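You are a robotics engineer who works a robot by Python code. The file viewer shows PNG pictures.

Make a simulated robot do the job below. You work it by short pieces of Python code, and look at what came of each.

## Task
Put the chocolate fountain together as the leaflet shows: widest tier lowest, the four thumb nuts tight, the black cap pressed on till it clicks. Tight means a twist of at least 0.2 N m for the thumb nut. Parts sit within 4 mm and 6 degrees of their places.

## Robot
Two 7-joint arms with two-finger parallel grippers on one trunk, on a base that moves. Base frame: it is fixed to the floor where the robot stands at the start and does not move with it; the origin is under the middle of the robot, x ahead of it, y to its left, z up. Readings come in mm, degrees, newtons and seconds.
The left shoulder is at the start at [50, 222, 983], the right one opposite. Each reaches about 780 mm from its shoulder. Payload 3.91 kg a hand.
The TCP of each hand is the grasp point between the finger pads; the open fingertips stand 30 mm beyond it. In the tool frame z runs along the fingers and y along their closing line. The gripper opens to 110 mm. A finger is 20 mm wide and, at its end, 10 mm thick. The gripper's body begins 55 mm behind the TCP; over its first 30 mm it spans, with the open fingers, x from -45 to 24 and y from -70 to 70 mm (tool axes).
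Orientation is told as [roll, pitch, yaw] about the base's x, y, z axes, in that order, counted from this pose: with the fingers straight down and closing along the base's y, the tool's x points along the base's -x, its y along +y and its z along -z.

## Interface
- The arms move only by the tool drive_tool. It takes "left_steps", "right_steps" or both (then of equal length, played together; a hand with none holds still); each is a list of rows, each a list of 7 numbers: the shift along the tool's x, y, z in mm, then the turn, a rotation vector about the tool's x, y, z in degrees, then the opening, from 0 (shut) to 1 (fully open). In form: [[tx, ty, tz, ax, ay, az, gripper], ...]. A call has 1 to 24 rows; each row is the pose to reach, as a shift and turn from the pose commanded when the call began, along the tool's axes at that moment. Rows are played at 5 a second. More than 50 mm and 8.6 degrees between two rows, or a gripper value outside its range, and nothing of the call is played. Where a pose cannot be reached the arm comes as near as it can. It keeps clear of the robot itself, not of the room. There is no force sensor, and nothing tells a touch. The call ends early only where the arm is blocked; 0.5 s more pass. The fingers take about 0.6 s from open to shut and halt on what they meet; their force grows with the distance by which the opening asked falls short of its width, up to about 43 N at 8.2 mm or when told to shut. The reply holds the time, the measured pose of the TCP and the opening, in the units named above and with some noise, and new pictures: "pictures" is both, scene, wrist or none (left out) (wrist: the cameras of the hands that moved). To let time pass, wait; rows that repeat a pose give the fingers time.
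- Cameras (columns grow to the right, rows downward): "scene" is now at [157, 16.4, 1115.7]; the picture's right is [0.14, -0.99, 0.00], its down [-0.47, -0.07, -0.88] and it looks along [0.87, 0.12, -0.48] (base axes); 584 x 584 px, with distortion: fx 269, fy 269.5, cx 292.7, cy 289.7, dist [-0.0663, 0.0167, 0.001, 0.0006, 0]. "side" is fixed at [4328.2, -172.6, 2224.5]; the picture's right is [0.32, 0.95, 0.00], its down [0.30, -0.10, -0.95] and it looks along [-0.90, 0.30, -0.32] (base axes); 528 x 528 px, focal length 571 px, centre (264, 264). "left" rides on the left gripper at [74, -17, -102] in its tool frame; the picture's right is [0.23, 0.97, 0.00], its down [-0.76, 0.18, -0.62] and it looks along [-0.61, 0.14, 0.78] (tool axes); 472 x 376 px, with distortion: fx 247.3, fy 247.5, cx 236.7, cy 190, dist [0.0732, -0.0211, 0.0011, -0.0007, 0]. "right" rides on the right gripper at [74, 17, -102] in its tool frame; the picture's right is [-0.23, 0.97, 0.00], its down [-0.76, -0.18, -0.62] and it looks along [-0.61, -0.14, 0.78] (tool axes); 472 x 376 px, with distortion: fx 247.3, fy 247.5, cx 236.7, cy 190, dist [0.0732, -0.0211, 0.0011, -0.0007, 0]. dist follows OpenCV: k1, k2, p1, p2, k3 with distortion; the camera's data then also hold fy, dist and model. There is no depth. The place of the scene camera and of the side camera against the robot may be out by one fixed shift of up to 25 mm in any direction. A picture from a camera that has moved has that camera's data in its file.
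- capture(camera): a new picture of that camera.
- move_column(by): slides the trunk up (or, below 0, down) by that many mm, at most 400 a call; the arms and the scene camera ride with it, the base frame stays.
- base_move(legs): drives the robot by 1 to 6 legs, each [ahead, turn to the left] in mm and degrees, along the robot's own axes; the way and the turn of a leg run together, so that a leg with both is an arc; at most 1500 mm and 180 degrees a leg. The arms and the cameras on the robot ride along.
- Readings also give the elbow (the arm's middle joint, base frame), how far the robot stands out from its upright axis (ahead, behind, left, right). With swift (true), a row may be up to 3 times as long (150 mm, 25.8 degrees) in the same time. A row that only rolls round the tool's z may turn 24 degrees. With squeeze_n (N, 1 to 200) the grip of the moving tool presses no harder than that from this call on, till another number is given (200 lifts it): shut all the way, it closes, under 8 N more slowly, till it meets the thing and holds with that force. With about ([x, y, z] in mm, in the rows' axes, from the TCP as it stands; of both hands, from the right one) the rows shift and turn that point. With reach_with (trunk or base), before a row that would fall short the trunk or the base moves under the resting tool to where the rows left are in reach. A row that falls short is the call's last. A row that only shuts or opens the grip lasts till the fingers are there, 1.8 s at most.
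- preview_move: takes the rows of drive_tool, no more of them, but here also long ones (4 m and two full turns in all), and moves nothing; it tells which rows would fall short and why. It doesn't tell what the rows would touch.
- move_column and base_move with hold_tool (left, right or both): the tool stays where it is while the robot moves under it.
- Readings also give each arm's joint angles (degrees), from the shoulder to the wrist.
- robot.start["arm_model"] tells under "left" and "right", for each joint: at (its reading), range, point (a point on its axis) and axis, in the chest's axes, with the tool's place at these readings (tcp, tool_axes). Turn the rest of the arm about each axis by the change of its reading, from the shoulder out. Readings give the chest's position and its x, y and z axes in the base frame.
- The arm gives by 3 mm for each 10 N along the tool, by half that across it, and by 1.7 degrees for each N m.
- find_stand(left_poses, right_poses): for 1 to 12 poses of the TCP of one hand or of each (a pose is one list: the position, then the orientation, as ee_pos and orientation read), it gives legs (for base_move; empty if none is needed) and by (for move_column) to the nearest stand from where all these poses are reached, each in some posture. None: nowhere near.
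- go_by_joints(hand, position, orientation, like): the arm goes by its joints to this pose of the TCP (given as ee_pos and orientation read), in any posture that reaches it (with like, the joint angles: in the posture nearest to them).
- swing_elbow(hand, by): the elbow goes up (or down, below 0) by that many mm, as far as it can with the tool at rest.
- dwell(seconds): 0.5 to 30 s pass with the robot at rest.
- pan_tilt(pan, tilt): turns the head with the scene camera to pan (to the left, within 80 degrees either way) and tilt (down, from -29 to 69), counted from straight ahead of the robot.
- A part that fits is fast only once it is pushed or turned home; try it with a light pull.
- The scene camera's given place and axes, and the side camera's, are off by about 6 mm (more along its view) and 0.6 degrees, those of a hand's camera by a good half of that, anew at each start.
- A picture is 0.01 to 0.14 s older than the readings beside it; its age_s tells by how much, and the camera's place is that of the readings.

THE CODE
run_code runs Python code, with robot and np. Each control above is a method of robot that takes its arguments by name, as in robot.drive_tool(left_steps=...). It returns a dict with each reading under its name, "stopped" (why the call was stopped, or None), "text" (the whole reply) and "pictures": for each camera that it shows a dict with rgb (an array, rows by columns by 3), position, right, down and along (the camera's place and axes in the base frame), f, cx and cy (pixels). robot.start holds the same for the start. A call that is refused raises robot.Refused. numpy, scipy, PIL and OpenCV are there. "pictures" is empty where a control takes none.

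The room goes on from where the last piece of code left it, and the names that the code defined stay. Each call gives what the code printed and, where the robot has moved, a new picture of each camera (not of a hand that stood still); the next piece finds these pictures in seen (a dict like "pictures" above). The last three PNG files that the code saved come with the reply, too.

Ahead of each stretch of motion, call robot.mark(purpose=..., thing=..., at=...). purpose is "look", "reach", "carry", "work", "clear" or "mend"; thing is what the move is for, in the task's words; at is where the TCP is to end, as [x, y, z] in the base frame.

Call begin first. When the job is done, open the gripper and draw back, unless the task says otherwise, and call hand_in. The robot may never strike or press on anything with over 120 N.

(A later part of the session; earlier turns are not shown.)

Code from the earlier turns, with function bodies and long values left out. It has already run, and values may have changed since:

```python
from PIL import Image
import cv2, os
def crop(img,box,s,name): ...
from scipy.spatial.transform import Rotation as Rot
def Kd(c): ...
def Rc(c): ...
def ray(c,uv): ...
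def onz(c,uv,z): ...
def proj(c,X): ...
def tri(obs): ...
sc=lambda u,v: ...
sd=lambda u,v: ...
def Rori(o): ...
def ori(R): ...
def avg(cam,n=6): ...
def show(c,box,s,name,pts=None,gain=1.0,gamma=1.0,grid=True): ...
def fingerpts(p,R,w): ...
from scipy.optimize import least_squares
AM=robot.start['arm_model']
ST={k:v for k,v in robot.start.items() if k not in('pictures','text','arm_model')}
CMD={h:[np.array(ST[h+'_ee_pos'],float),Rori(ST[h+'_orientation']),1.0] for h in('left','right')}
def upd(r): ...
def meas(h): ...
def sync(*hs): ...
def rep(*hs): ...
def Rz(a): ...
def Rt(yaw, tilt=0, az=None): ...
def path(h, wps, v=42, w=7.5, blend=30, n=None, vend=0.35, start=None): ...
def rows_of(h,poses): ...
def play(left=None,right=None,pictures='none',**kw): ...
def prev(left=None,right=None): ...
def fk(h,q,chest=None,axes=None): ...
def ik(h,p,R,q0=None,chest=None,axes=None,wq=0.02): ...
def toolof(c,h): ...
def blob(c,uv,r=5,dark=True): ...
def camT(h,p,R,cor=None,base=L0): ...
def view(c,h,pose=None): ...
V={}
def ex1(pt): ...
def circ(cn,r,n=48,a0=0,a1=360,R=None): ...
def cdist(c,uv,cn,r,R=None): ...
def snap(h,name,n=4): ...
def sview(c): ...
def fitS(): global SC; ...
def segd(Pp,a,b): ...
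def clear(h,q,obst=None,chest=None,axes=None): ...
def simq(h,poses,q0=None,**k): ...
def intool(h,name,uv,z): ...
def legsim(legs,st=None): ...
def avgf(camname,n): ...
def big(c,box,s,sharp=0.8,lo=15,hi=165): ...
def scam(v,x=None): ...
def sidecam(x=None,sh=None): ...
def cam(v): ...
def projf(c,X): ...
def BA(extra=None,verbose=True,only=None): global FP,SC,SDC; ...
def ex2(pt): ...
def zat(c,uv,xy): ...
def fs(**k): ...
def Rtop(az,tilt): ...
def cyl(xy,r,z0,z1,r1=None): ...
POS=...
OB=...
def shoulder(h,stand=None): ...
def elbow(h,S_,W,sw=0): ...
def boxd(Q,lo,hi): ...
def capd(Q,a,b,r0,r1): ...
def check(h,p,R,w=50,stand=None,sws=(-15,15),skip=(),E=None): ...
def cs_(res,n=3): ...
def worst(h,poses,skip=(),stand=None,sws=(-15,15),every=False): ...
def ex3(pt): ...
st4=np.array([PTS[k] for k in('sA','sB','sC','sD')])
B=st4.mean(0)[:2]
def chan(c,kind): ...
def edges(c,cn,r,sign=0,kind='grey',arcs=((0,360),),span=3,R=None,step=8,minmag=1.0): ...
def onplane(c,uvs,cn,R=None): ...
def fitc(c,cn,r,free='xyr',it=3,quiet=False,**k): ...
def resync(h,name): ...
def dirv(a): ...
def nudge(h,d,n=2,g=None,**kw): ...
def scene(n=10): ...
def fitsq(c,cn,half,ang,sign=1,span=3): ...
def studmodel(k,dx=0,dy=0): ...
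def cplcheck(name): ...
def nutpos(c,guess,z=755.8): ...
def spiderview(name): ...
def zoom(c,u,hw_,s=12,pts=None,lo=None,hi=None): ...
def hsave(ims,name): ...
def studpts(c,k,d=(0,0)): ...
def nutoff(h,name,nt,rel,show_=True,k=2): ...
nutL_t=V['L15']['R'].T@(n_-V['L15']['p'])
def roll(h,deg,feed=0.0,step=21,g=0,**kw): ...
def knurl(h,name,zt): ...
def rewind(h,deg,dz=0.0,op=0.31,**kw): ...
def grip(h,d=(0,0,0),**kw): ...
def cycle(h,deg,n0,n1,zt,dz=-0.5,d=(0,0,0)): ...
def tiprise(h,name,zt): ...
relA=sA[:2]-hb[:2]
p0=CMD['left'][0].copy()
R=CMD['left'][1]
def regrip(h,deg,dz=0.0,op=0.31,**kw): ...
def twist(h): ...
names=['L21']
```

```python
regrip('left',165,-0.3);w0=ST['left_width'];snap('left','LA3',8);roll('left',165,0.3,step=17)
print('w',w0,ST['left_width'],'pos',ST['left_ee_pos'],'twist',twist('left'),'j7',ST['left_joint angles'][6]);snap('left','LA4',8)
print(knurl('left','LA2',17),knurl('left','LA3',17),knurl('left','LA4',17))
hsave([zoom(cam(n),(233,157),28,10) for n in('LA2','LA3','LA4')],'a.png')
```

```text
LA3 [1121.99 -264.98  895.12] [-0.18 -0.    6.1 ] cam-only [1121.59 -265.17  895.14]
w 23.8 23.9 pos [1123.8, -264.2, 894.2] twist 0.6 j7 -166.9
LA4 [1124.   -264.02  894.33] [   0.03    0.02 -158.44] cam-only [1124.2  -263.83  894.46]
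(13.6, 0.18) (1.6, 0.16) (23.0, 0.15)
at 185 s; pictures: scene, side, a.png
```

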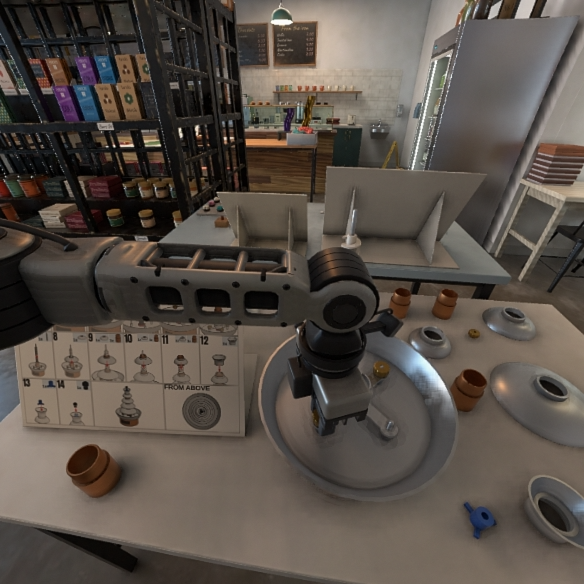

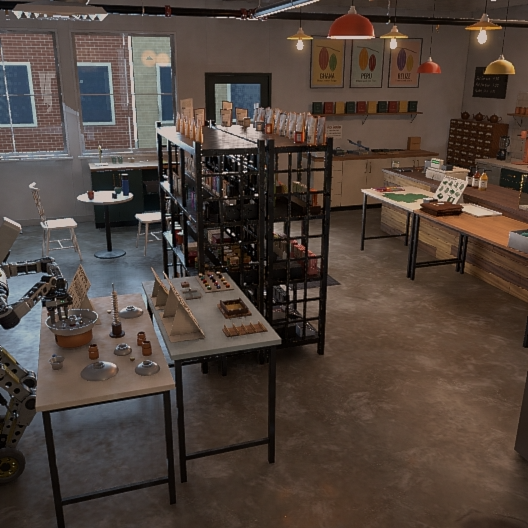

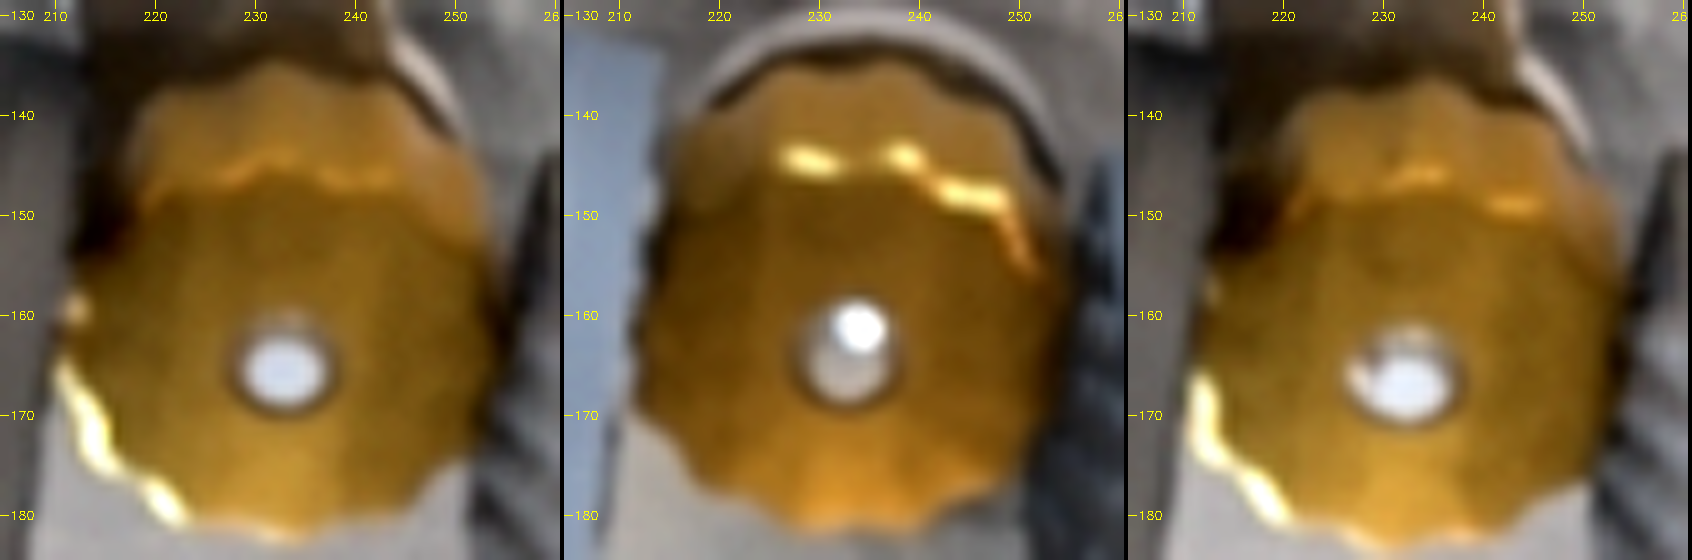

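```python
c17=cam('R17');c8=cam('R8');s8=cam('S8')
def multi(obs,x0,free):
    # obs: list of (cam,pixels); circle x0=[x,y,z,r]
    x0=np.array(x0,float);ix=['xyzr'.index(k) for k in free]
    def f(t):
        x=x0.copy();x[ix]=t;return np.concatenate([cdist(c,uv,x[:3],x[3]) for c,uv in obs])
    s=least_squares(f,x0[ix],diff_step=1e-4);x=x0.copy();x[ix]=s.x;print(x,'rms',np.sqrt(np.mean(s.fun**2)).round(2));return x
print('small tier bore top');x=multi([(c17,[(374.3,84),(390,46),(415,24.5),(443,17.5),(468,42),(450,80),(400,109.5),(425,101)]),(c8,[(394,162),(402,149.5),(416,144.7),(426.3,152),(415,165.5),(401,168)])],[1380,32,775,22],'xyzr')
print('collar top outer');x2=multi([(c17,[(398,116),(430,107),(460,82),(443,7),(420,12),(380,44),(365.5,84)])],[*x[:3],27],'r')
print('bore bottom');multi([(c17,[(452.5,42),(440,74),(415,95),(392,102)])],[*x[:2],765,x[3]],'z')
print('collar foot');multi([(c17,[(357.5,80),(368,48),(390,24)]),(c8,[(387,157),(395,144),(414,136.7)])],[*x[:2],765,x2[3]],'z')
print('rim');multi([(c17,[(311.5,80),(320,34),(336,3)]),(c8,[(366.5,156),(378,134),(400,121.5),(416,119)])],[*x[:2],741.5,46],'r')
POS['small']=tuple(x[:2])
c29=cam('R29');c12=cam('L12')
show(c29,(0,170,100,260),10,'a.png',gamma=.7);show(c12,(400,225,472,310),10,'b.png',gamma=.7)
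show(cam('S5'),(305,438,360,505),14,'c.png',gamma=.7)
```

```text
small tier bore top
[1386.81   32.17  773.73   22.61] rms 0.65
collar top outer
[1386.81   32.17  773.73   27.34] rms 0.79
bore bottom
[1386.81   32.17  762.3    22.61] rms 0.21
collar foot
[1386.81   32.17  762.5    27.34] rms 1.14
rim
[1386.81   32.17  741.5    50.85] rms 0.54
at 185 s; pictures: a.png, b.png, c.png
```

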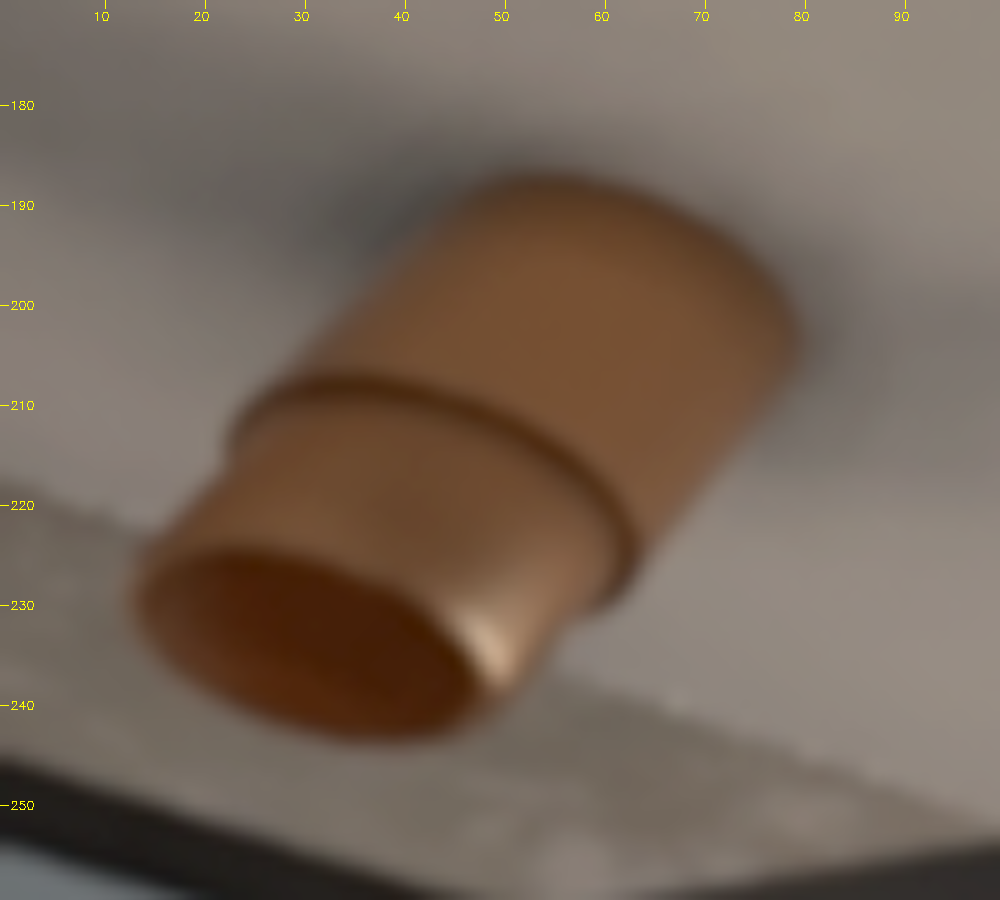

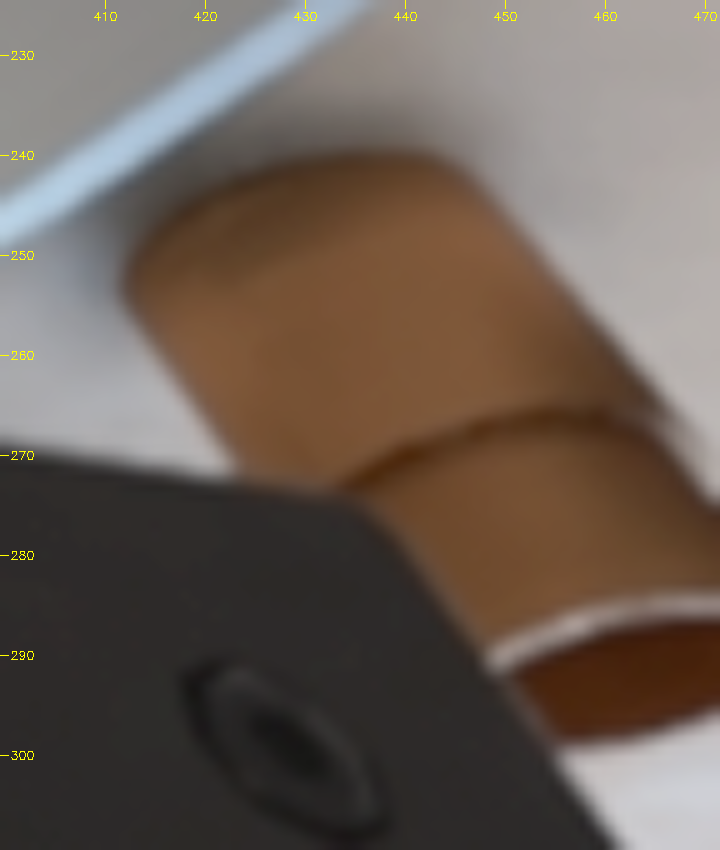

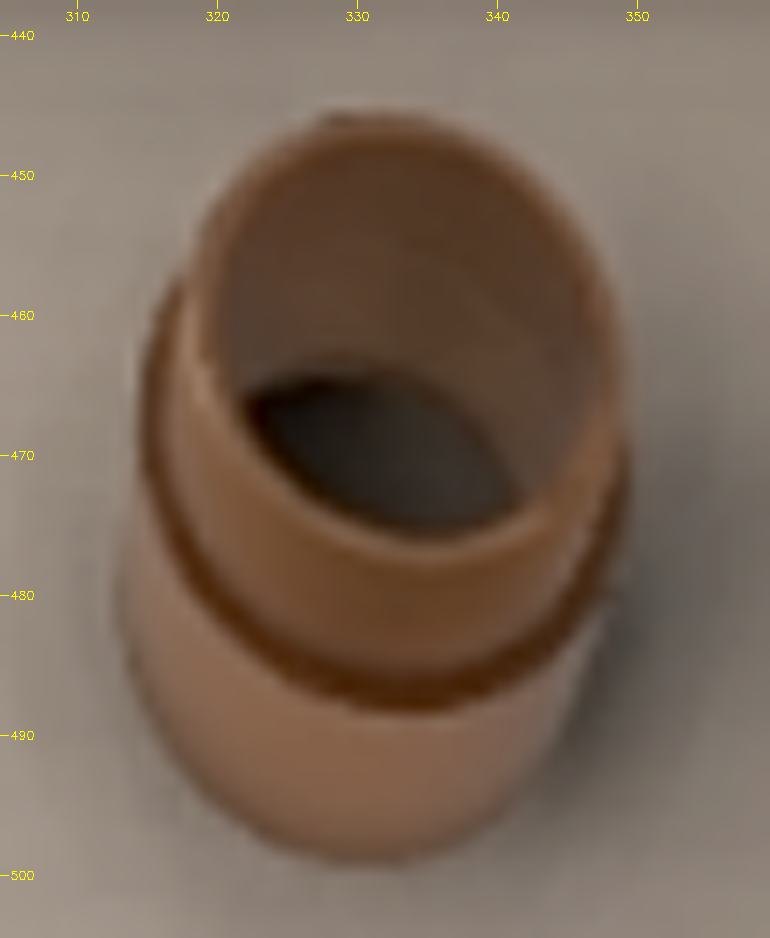

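```python
def iksw(h,p,R,stand,sw=0,q0=None):
    c=np.array([stand[0],stand[1],stand[3]],float);A=Rz(stand[2]);S_=shoulder(h,stand);E,d=elbow(h,S_,p-190*R[:,2],sw)
    m=AM[h];best=None
    for j7 in((-120,0,120) if q0 is None else(None,)):
        q=np.array(m['at'] if q0 is None else q0,float)
        if j7 is not None:q[6]=j7
        def f(q):
            P_,R_,J=fk(h,q,c,A);return np.r_[P_-p,200*Rot.from_matrix(R_.T@R).as_rotvec(),0.3*(J[3]-E)]
        s=least_squares(f,q)
        if best is None or s.cost<best.cost-1e-3:best=s
    q=best.x.copy();q[6]=(q[6]+180)%360-180;return q.round(0),round(d)
st2=(1270,-622,112,1114)
for az in(60,75,90,105,120):
    print('left tower az',az,[ (iksw('left',np.array([*B,z]),Rtop(az,55),(1270,-622,112,zt))) for z,zt in((1230,1200),(1020,1114))])
for az in(100,115,130,145):
    print('right tower az',az,[ (iksw('right',np.array([*B,z]),Rtop(az,55),(1270,-622,112,zt))) for z,zt in((1230,1200),(960,1114))])
for az in(-30,-15,0,15):
    R=Rtop(az,55);print('left tierA az',az,iksw('left',np.array([869,132,776.])-20*R[:,2],R,(170,100,0,1050)))
```

```text
left tower az 60 [(array([ 105.,   28.,  -76.,  117.,   73.,  -61., -133.]), 339), (array([  92.,   30.,  -88.,  124.,   49.,  -54., -123.]), 310)]
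left tower az 75 [(array([ 104.,   22.,  -74.,  119.,   63.,  -77., -115.]), 333), (array([  91.,   23.,  -88.,  126.,   40.,  -71., -106.]), 303)]
left tower az 90 [(array([ 103.,   14.,  -73.,  117.,   56.,  -93., -102.]), 341), (array([ 91.,  15., -88., 124.,  38., -88., -93.]), 311)]
left tower az 105 [(array([ 103.,    5.,  -72.,  112.,   52., -108.,  -92.]), 361), (array([  91.,    6.,  -88.,  118.,   38., -103.,  -82.]), 334)]
left tower az 120 [(array([ 103.,   -3.,  -73.,  104.,   50., -120.,  -84.]), 392), (array([  91.,   -1.,  -88.,  110.,   40., -115.,  -73.]), 367)]
right tower az 100 [(array([ 103.,   18.,  -72.,  122., -123.,  121.,   98.]), 320), (array([  86.,   20.,  -96.,  128., -148.,  113.,  112.]), 291)]
right tower az 115 [(array([ 104.,   27.,  -71.,  128., -121.,  106.,   88.]), 294), (array([  85.,   29.,  -97.,  135., -153.,   99.,  101.]), 263)]
right tower az 130 [(array([ 106.,   37.,  -73.,  131., -116.,   89.,   75.]), 281), (array([  85.,   39.,  -96.,  138., -155.,   81.,   88.]), 248)]
right tower az 145 [(array([ 109.,   46.,  -77.,  130., -109.,   70.,   60.]), 282), (array([  84.,   48.,  -95.,  138., -151.,   61.,   73.]), 249)]
left tierA az -30 (array([  75.,   17.,  -94.,   57.,   56.,  -23., -149.]), 533)
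left tierA az -15 (array([  75.,   13.,  -95.,   60.,   32.,  -36., -116.]), 527)
left tierA az 0 (array([  75.,    7.,  -96.,   56.,   26.,  -50., -101.]), 536)
left tierA az 15 (array([ 75.,  -4., -97.,  44.,  26., -60., -92.]), 558)
at 185 s; pictures: none, as the robot has not moved
```

```python
print('shelf',onz(cam('S5'),(100,313),0),onz(cam('S5'),(195,320),0),onz(cam('S7'),(140,266),0),onz(cam('S4'),(108,533),0))
OB['nuts']=np.r_[cyl(st4[0,:2],13,862,877),cyl(st4[2,:2],13,862,877)]
for k in('nutA','nutD'): OB.pop(k,None)
def relp(x,y,z):
    c=np.array(ST['chest position']);A=np.array(ST['chest axes']).T;p=c+A@[x,y,0];p[2]=z;return p
def head(): return float(np.degrees(np.arctan2(ST['chest axes'][0][1],ST['chest axes'][0][0])))
robot.mark(purpose='clear',thing='thumb nut',at=[float(x) for x in relp(390,220,1045).round(0)])
p0,R,_=CMD['left'];play(left=[(p0,R,0.31)]);resync('left','LA4');resync('right','R48')
Lp=path('left',[([1123,-265,940],Rt(-158.5),0.33),([1010,-280,1000],Rt(-135),0.5),(relp(390,220,1045),Rt(-100),0.7)],v=40,w=7.8,blend=20)
Rp=path('right',[(relp(330,-300,1065),Rt(-10),0.4)],n=len(Lp),w=7.8)
r=prev(Lp,Rp)
if 'every row' in r['text']:
    r=play(left=Lp,right=Rp);rep()
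    s=scene(12);show(s,(305,340,415,450),8,'a.png',gamma=.8)
```

```text
shelf [-791.05  792.02    0.  ] [-60.96 795.73   0.  ] [-1222.31   692.16     0.  ] [446.99 678.73  -0.  ]
Traceback (most recent call last):
  File "code93", line 12, in <module>
    r=prev(Lp,Rp)
  File "code7", line 76, in prev
    r=robot.preview_move(**a); print('PREVIEW',r['text']); return r
Refused: give rows for one hand, or as many for the one as for the other
at 186 s; pictures: scene, left, side
```

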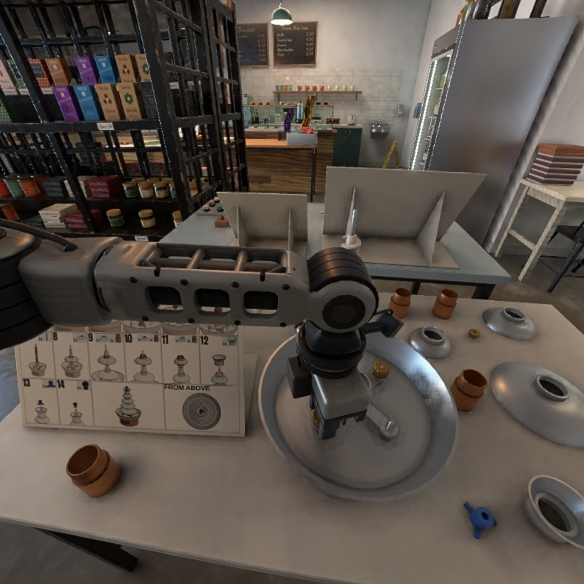

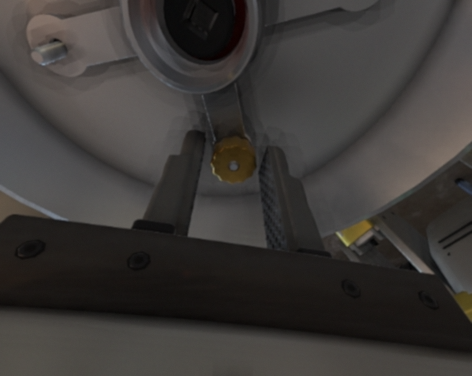

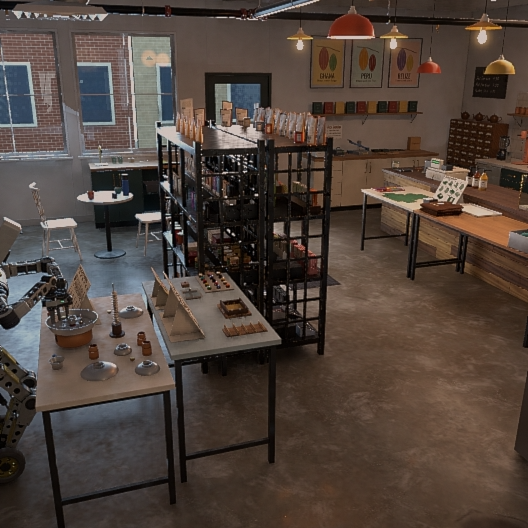

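```python
c=scene(4);Image.fromarray(cv2.resize(c['rgb'],None,fx=1.8,fy=1.8,interpolation=cv2.INTER_CUBIC)).save('a.png')
s_=robot.capture(camera='side')['pictures']['side'];Image.fromarray(cv2.resize(s_['rgb'],None,fx=2,fy=2,interpolation=cv2.INTER_CUBIC)).save('b.png')
rep()
```

```text
left pos [1122.0, -265.6, 894.9] ori [0.0, -0.1, -158.9] w 33.7 | cmd [1124.   -264.02  894.33] [   0.03    0.02 -158.44] 
    q [88.8, 9.5, -94.3, 97.8, 88.2, -85.7, -167.5] elb [841.9, -327.5, 1104.8]
right pos [1430.8, -305.0, 1020.3] ori [-0.1, 0.1, -89.1] w 43.4 | cmd [1430.53 -303.45 1020.27] [ -0.07   0.2  -88.72] 
    q [83.6, 85.3, -61.6, 128.9, -76.2, 107.1, 51.5] elb [1634.0, -488.3, 1120.8]
t 185.8 base [1133.9, -641.5, 96.9] chest [1134.7, -641.2, 1115.4] out [435.0, 293.0, 300.0, 581.0]
at 186 s; pictures: a.png, b.png
```

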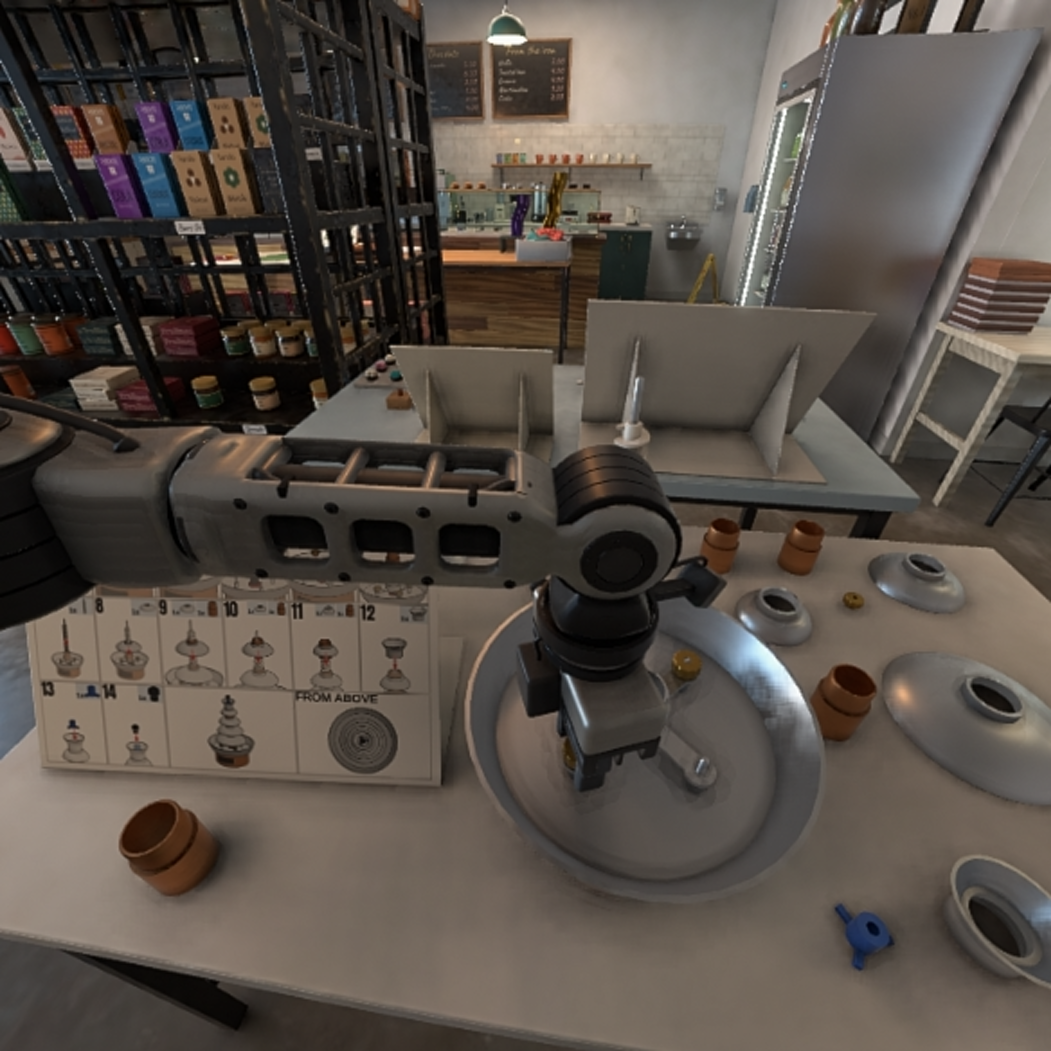

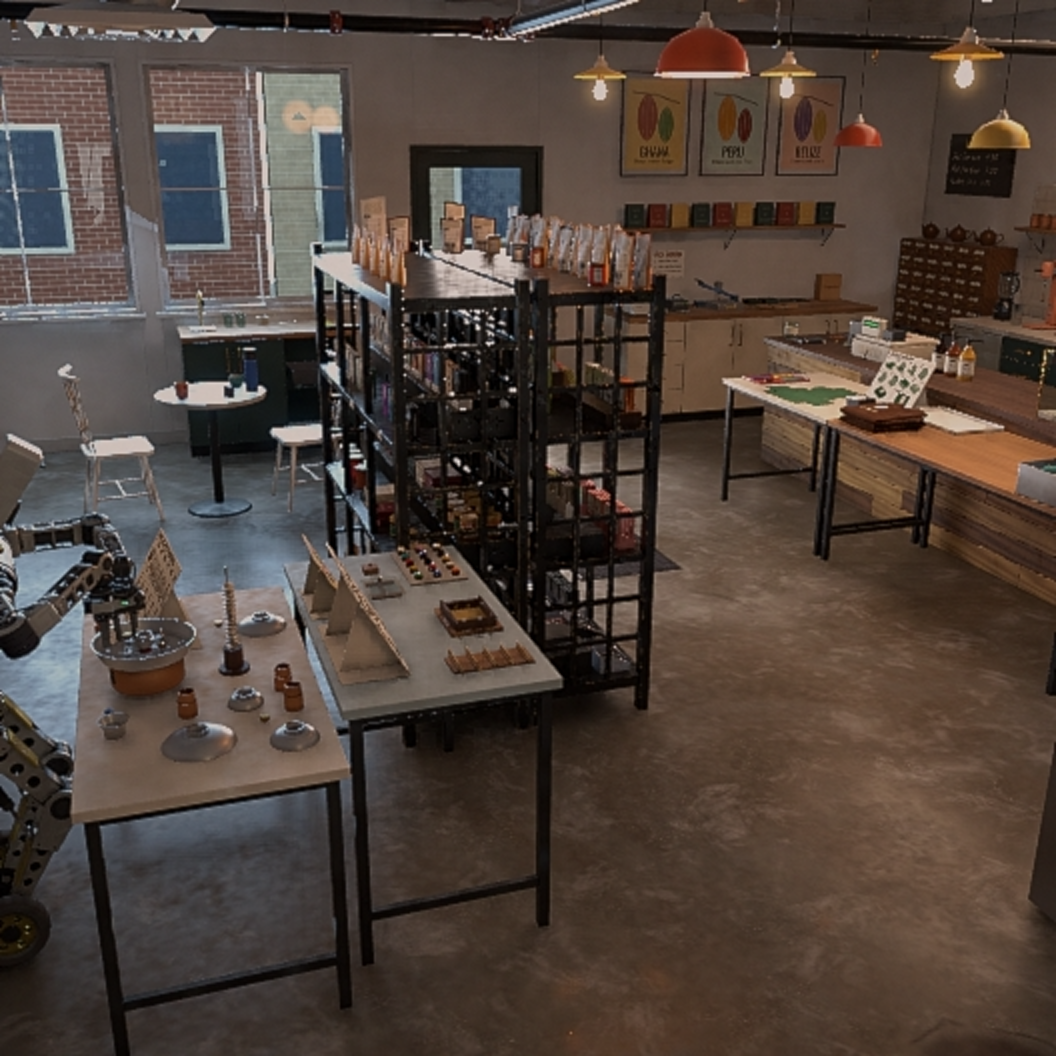

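```python
_prev=prev
def prev(left=None,right=None):
    N=max(len(left or[]),len(right or[]))
    pad=lambda q:(q+[q[-1]]*(N-len(q))) if q else None
    return _prev(pad(left),pad(right))
r=prev(Lp,Rp)
worst('left',Lp,skip=('nuts','studs','spider'));worst('right',Rp)
print(Lp[-1][0],Rp[-1][0])
```

```text
PREVIEW every row is in reach
d 353..415 pitch 113 | bowl:fing 50@0 leaf:fing 109@3 leaf:body 114@0 tubeR:upper 176@0 auger:body 192@0
d 291..322 pitch 115 | bowl:fing 145@0 crown:fing 203@0 studs:fing 211@2 blue:fing 228@0 tubeC:fing 231@4
[ 868.9  -280.84 1045.  ] [1392.35 -277.16 1065.  ]
at 186 s; pictures: scene, side
```

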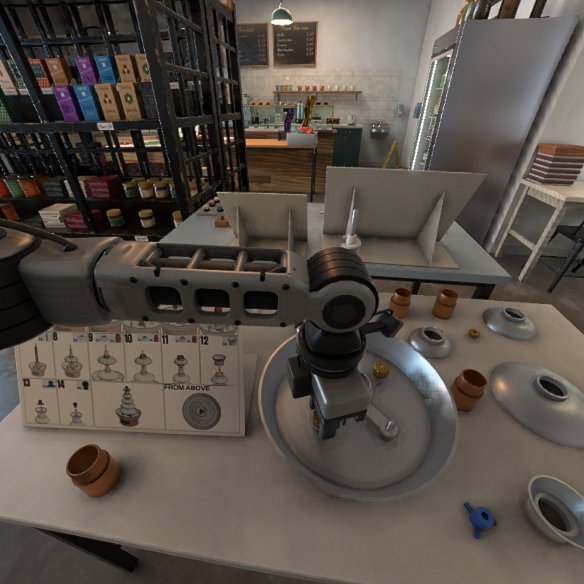

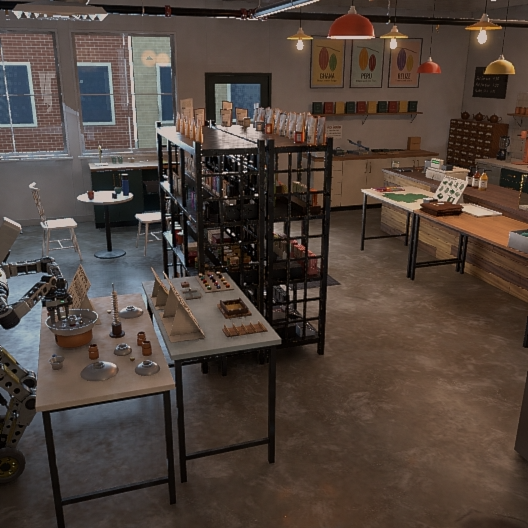

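```python
robot.mark(purpose='clear',thing='thumb nut',at=[869,-281,1045])
r=play(Lp,Rp);rep()
c=scene(6);show(c,(240,320,480,520),4,'a.png')
```

```text
left pos [866.4, -278.1, 1046.1] ori [0.0, 0.0, -100.6] w 77.2 | cmd [ 868.9  -280.84 1045.  ] [   0.    0. -100.] 
    q [106.3, 54.0, -85.7, 111.1, 105.5, -102.6, -138.4] elb [658.3, -463.9, 1168.4]
right pos [1391.6, -276.8, 1065.1] ori [-0.2, -0.1, -10.0] w 43.4 | cmd [1392.35 -277.16 1065.  ] [  0.   0. -10.] 
    q [92.4, 70.9, -62.1, 120.8, -72.5, 115.2, -18.9] elb [1607.2, -418.8, 1127.8]
t 188.8 base [1134.0, -641.5, 96.9] chest [1133.9, -640.6, 1112.6] out [493.0, 293.0, 514.0, 566.0]
at 189 s; pictures: scene, right, left, side, a.png
```

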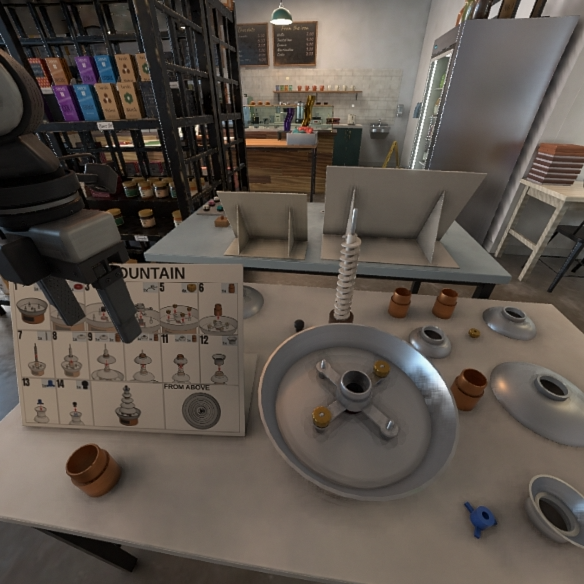

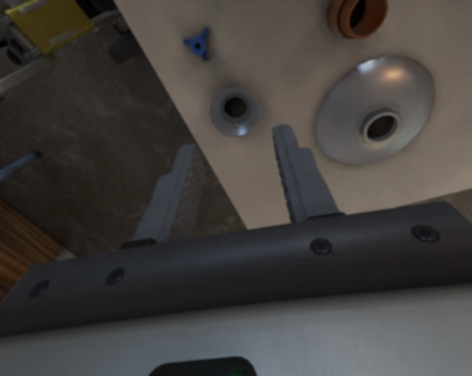

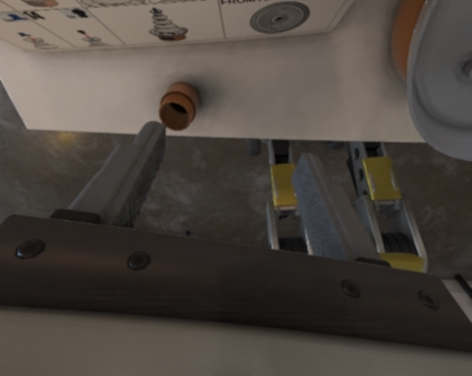

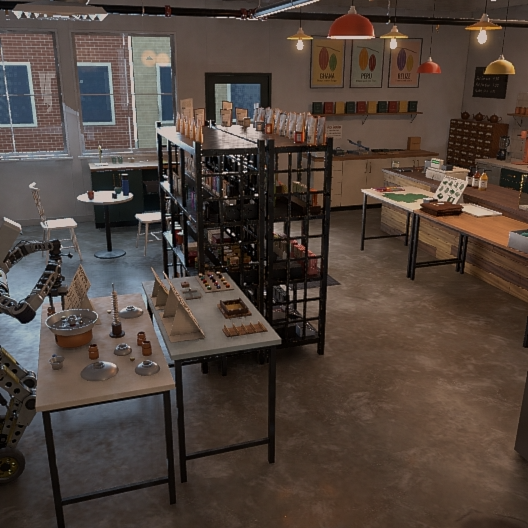

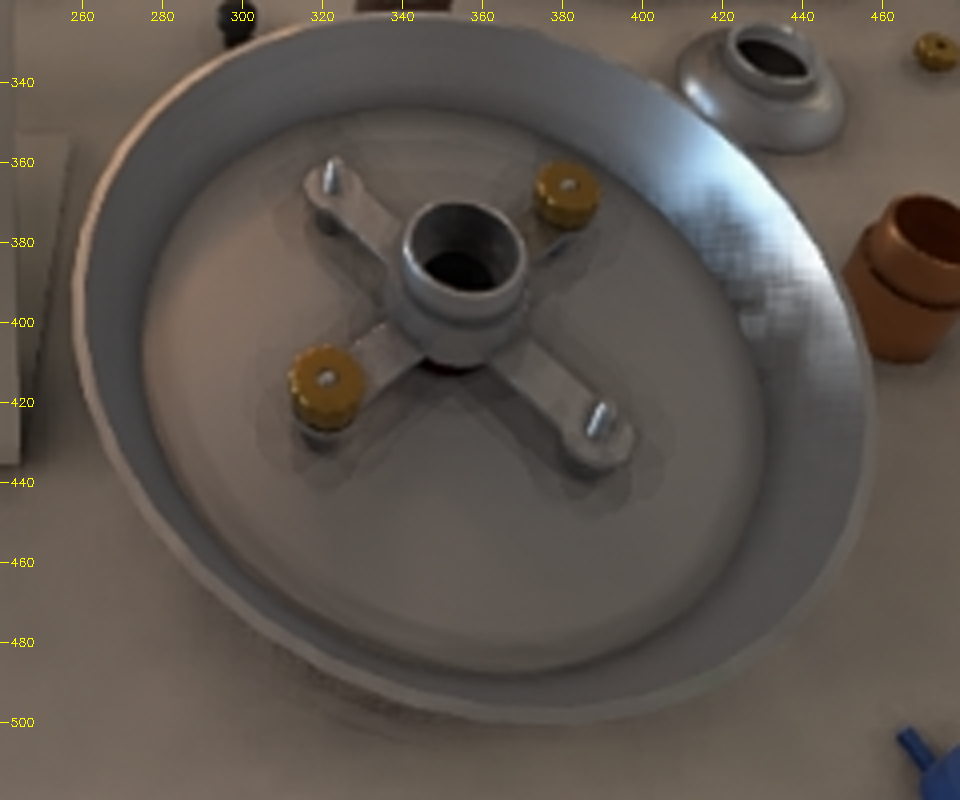

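```python
legs=[[-270,85],[870,0],[605,-92]]
print(legsim(legs))
robot.mark(purpose='reach',thing='thumb nut',at=[820,3,776])
r=upd(robot.base_move(legs=legs[:2]));print(r['stopped']);rep()
```

```text
[(1321, -800, np.float64(182.0)), (451, -830, np.float64(182.0)), (62, -454, np.float64(90.0))]
None
left pos [44.5, -1047.2, 1046.4] ori [0.1, 0.0, -16.3] w 77.2 | cmd [ 868.9  -280.84 1045.  ] [   0.    0. -100.] 
    q [106.2, 54.0, -85.6, 111.1, 105.5, -102.7, -138.4] elb [208.6, -1274.7, 1170.7]
right pos [94.9, -525.7, 1064.7] ori [-0.2, -0.1, 74.4] w 43.4 | cmd [1392.35 -277.16 1065.  ] [  0.   0. -10.] 
    q [92.3, 70.8, -62.0, 120.9, -72.5, 115.3, -18.7] elb [254.0, -320.8, 1126.8]
t 197.2 base [430.3, -817.0, -178.5] chest [433.0, -817.5, 1112.8] out [493.0, 293.0, 514.0, 565.0]
at 197 s; pictures: scene, right, left, side
```

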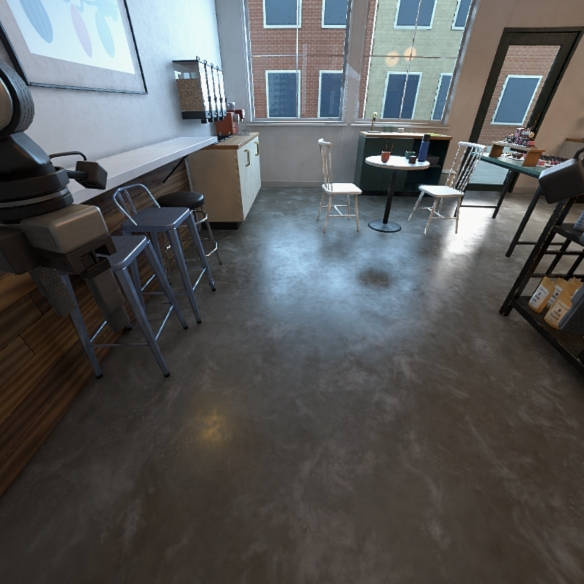

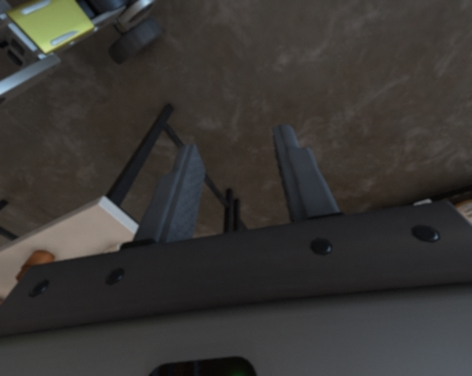

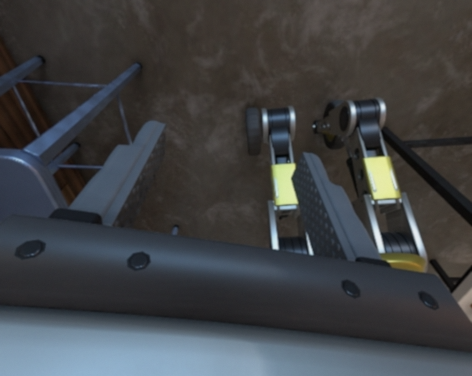

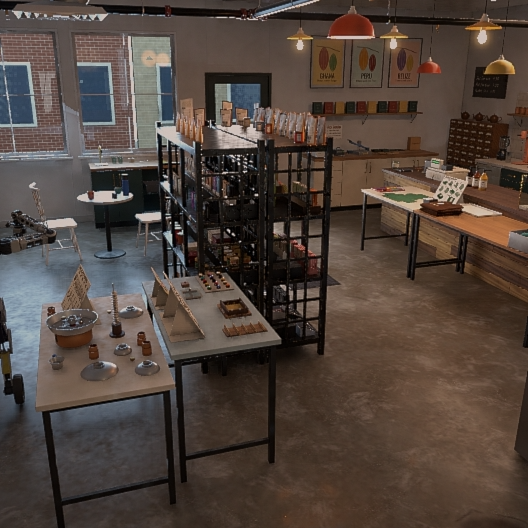

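```python
for a in (550,565,580): print(a,legsim([[a,-91.5],[515,0]]))
for stand in [(65,60,90,1113),(80,60,90,1113),(95,65,90,1113),(80,60,80,1113)]:
    print(stand)
    for yaw in (-20,0,20):
        R=Rt(yaw);p=np.array([820.5,3.4,775.5])
        print('  yaw',yaw,cs_(check('right',p,R,44,stand,skip=('nutB',)),4),iksw('right',p,R,stand)[0])
```

```text
550 [(81, -472, np.float64(-270.2)), (82, 43, np.float64(-270.2))]
565 [(71, -463, np.float64(-270.2)), (73, 52, np.float64(-270.2))]
580 [(61, -453, np.float64(-270.2)), (63, 62, np.float64(-270.2))]
(65, 60, 90, 1113)
  yaw -20 d563 pitch80 tierA:fing 30 leaf:upper 51 table 90 cap:body 175 [-57.  62. 237. 335. -93. -75.  22.]
  yaw 0 d563 pitch80 tierA:fing 28 leaf:body 42 table 90 bowl:body 190 [ 123.  118.   57.  335. -273.   75. -178.]
  yaw 20 d563 pitch80 tierA:fing 32 leaf:body 48 table 90 bowl:body 181 [123. 118.  57. 335. -93. -75. -18.]
(80, 60, 90, 1113)
  yaw -20 d549 pitch81 tierA:fing 30 leaf:upper 31 table 90 cap:body 175 [119. 122.  60. 327. -95. -75.  26.]
  yaw 0 d549 pitch81 tierA:fing 28 leaf:upper 31 table 90 bowl:body 190 [ 119.  122.   60.  327. -275.   75. -174.]
  yaw 20 d549 pitch81 leaf:upper 31 tierA:fing 32 table 90 bowl:body 181 [ 119.  122.   60.  327. -275.   75.  166.]
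(95, 65, 90, 1113)
  yaw -20 d536 pitch81 leaf:upper 18 tierA:fing 30 table 90 cap:body 175 [ 116.  126.   63.  320. -276.   75. -151.]
  yaw 0 d536 pitch81 leaf:upper 18 tierA:fing 28 table 90 bowl:body 190 [ 116.  126.   63.  320. -276.   75. -171.]
  yaw 20 d536 pitch81 leaf:upper 18 tierA:fing 32 table 90 bowl:body 181 [ 116.  126.   63.  320. -276.   75.  169.]
(80, 60, 80, 1113)
  yaw -20 d538 pitch81 leaf:upper -4 tierA:fing 30 table 90 cap:body 175 [132. 113.  45. 321. -96. -75.  33.]
  yaw 0 d538 pitch81 leaf:upper -4 tierA:fing 28 table 90 bowl:body 190 [132. 113.  45. 321. -96. -75.  13.]
  yaw 20 d538 pitch81 leaf:upper -4 tierA:fing 32 table 90 bowl:body 181 [132. 113.  45. 321. -96. -75.  -7.]
at 197 s; pictures: none, as the robot has not moved
```

```python
r=upd(robot.base_move(legs=[[560,-91.5]]));print(r['stopped'],ST['robot x, y, heading'],ST['chest position'])
x,y,th=ST['chest position'][0],ST['chest position'][1],head()
best=min(((abs(legsim([[a,t]])[-1][0]-68)+abs(legsim([[a,t]])[-1][1]-60)+2*abs(t+th-90),a,t) for a in range(470,570,5) for t in np.arange(-6,6.1,1)))
print(best,legsim([[best[1],best[2]]]))
r=upd(robot.base_move(legs=[[best[1],float(best[2])]]));print(r['stopped']);rep()
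```

```text
None [58.3, -470.8, 93.0] [61.6, -473.3, 1112.3]
(np.float64(13.176190632534343), 535, np.float64(-6.0)) [(62, 61, np.float64(86.9))]
None
left pos [-134.7, 462.0, 1045.8] ori [-0.1, -0.2, -111.0] w 77.2 | cmd [ 868.9  -280.84 1045.  ] [   0.    0. -100.] 
    q [106.1, 54.0, -85.5, 111.1, 105.5, -102.8, -138.4] elb [-374.1, 315.9, 1166.1]
right pos [381.3, 369.1, 1063.5] ori [-0.4, -0.2, -20.4] w 43.4 | cmd [1392.35 -277.16 1065.  ] [  0.   0. -10.] 
    q [92.3, 70.7, -62.0, 120.7, -72.5, 115.3, -18.7] elb [568.3, 187.3, 1124.6]
t 204.3 base [64.9, 54.2, 86.9] chest [63.4, 55.1, 1112.4] out [494.0, 293.0, 514.0, 565.0]
at 204 s; pictures: scene, right, left, side
```

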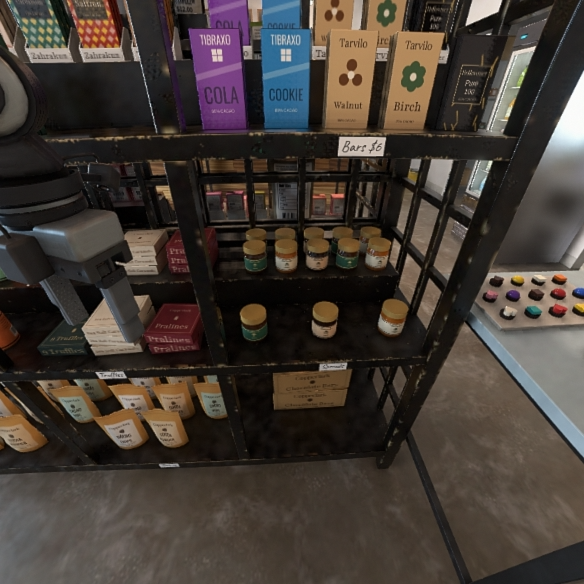

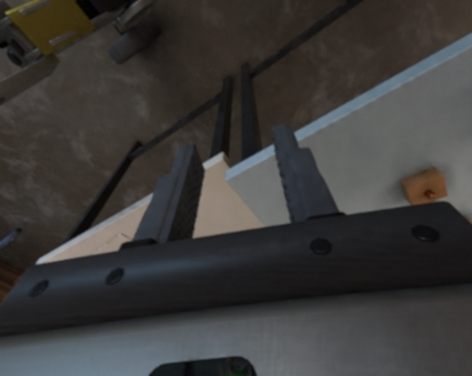

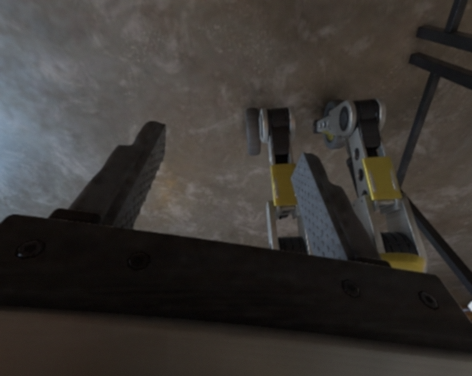

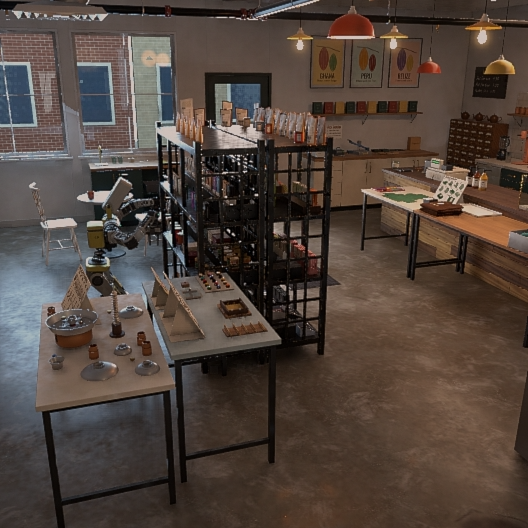

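```python
r=upd(robot.pan_tilt(pan=-80,tilt=28));sync()
CMD['left'][2]=0.7;CMD['right'][2]=0.4
c=scene(10);V['S_B']=c
pts=np.r_[circ([820.5,3.4,755.8],12.5,10),circ([869,132,780],27.3,16),circ([869,132,743],75,30),OB['leaf'][::7]]
show(c,(100,130,500,450),2.5,'a.png',proj(c,pts))
Rp=path('right',[([640,260,1030],Rt(-25),0.4),([790,90,930],Rt(-25),0.4),([820.5,3.4,835],Rt(-25),0.4)],v=42,blend=50)
worst('right',Rp,skip=('nutB',),every=True);r=prev(right=Rp)
```

```text
0 [ 405.  359. 1062.] d323 pitch115 leaf:upper 244 tierA:upper 365 table 376
1 [ 443.  343. 1057.] d324 pitch115 leaf:upper 214 tierA:upper 357 table 370
2 [ 481.  327. 1052.] d330 pitch114 leaf:upper 180 tierA:upper 356 table 365
3 [ 518.  311. 1047.] d341 pitch114 leaf:upper 152 tierA:upper 359 table 360
4 [ 556.  295. 1041.] d357 pitch113 leaf:upper 131 table 355 tierA:upper 364
5 [ 594.  279. 1036.] d376 pitch112 leaf:upper 116 tierA:fing 345 table 350
6 [ 631.  262. 1030.] d397 pitch111 leaf:upper 104 tierA:fing 316 table 344
7 [ 660.  238. 1017.] d410 pitch110 leaf:upper 88 tierA:fing 284 table 331
8 [ 685.  209. 1000.] d421 pitch108 leaf:upper 71 tierA:fing 248 table 314
9 [710. 181. 983.] d435 pitch106 leaf:upper 57 tierA:fing 213 table 297
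10 [735. 153. 967.] d453 pitch104 leaf:upper 48 tierA:fing 180 table 281
11 [760. 124. 950.] d473 pitch102 leaf:upper 42 tierA:fing 150 table 264
12 [783.  96. 932.] d495 pitch99 leaf:upper 39 tierA:fing 124 table 246
13 [797.  68. 906.] d510 pitch96 leaf:upper 32 tierA:fing 99 table 220
14 [807.  41. 877.] d523 pitch92 leaf:upper 25 tierA:fing 80 table 191
15 [817.  14. 847.] d540 pitch88 leaf:upper 23 tierA:fing 71 table 161
16 [821.   3. 835.] d547 pitch87 leaf:upper 25 tierA:fing 66 table 149
d 323..547 pitch 115 | leaf:upper 23@15 tierA:fing 66@16 table 149@16 cap:body 201@16 bowl:body 218@16
PREVIEW every row is in reach
at 206 s; pictures: scene, side, a.png
```

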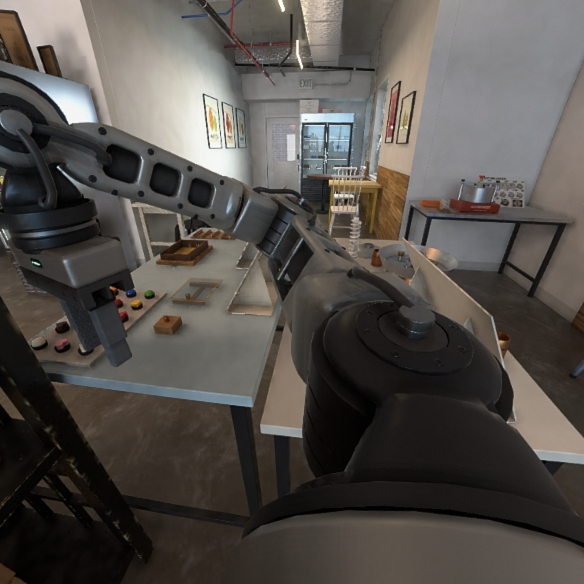

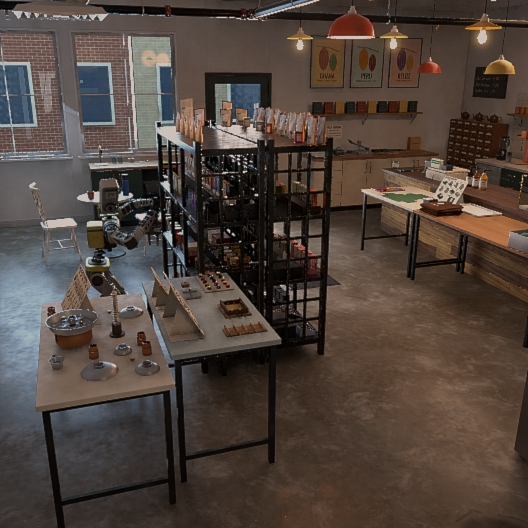

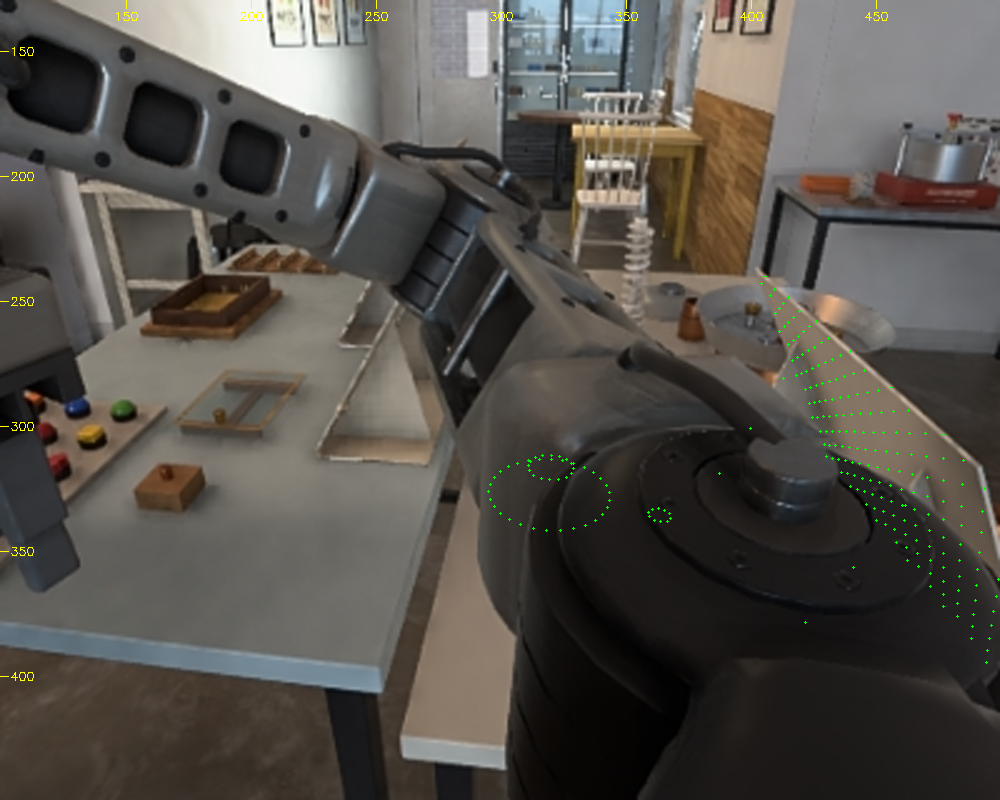

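```python
Rp=path('right',[([660,270,1030],Rt(-22),0.4),([830,120,930],Rt(-22),0.4),([826,22,838],Rt(-22),0.4)],v=42,blend=50)
worst('right',Rp,skip=('nutB',));r=prev(right=Rp)
assert 'every row' in r['text']
robot.mark(purpose='reach',thing='thumb nut',at=[820,3,776])
play(right=Rp);rep('right')
c=snap('right','RB1',8);X=nutpos(c,(820.5,3.4))
print(cs_(check('right',*meas('right'),44,E=ST['right_elbow'],skip=('nutB',))))
show(c,(136,20,336,220),5,'a.png',proj(c,np.r_[circ(X,12.5,16),circ(X,3.15,8)]),gamma=0.7)
```

```text
d 325..549 pitch 115 | leaf:upper 35@17 tierA:fing 58@17 table 152@17 cap:body 202@17 cap:fing 209@16
PREVIEW every row is in reach
right pos [823.9, 22.4, 836.4] ori [-0.1, 0.0, -21.9] w 43.4 | cmd [826.  22. 838.] [  0.   0. -22.] 
    q [90.6, 116.9, -112.5, 49.8, -75.7, 73.3, -140.6] elb [552.4, -45.2, 1108.5]
t 211.0 base [61.6, 58.9, 86.8] chest [62.4, 54.1, 1114.8] out [493.0, 293.0, 515.0, 810.0]
RB1 [824.    22.83 836.89] [ -0.09   0.02 -21.83] cam-only [824.1   23.26 837.38]
circle [818.81   3.56 755.8 ] r 2.94 n 24 rms 0.06
d548 pitch74 tierA:fing 56 leaf:body 68 table 150
at 211 s; pictures: scene, right, side, a.png
```

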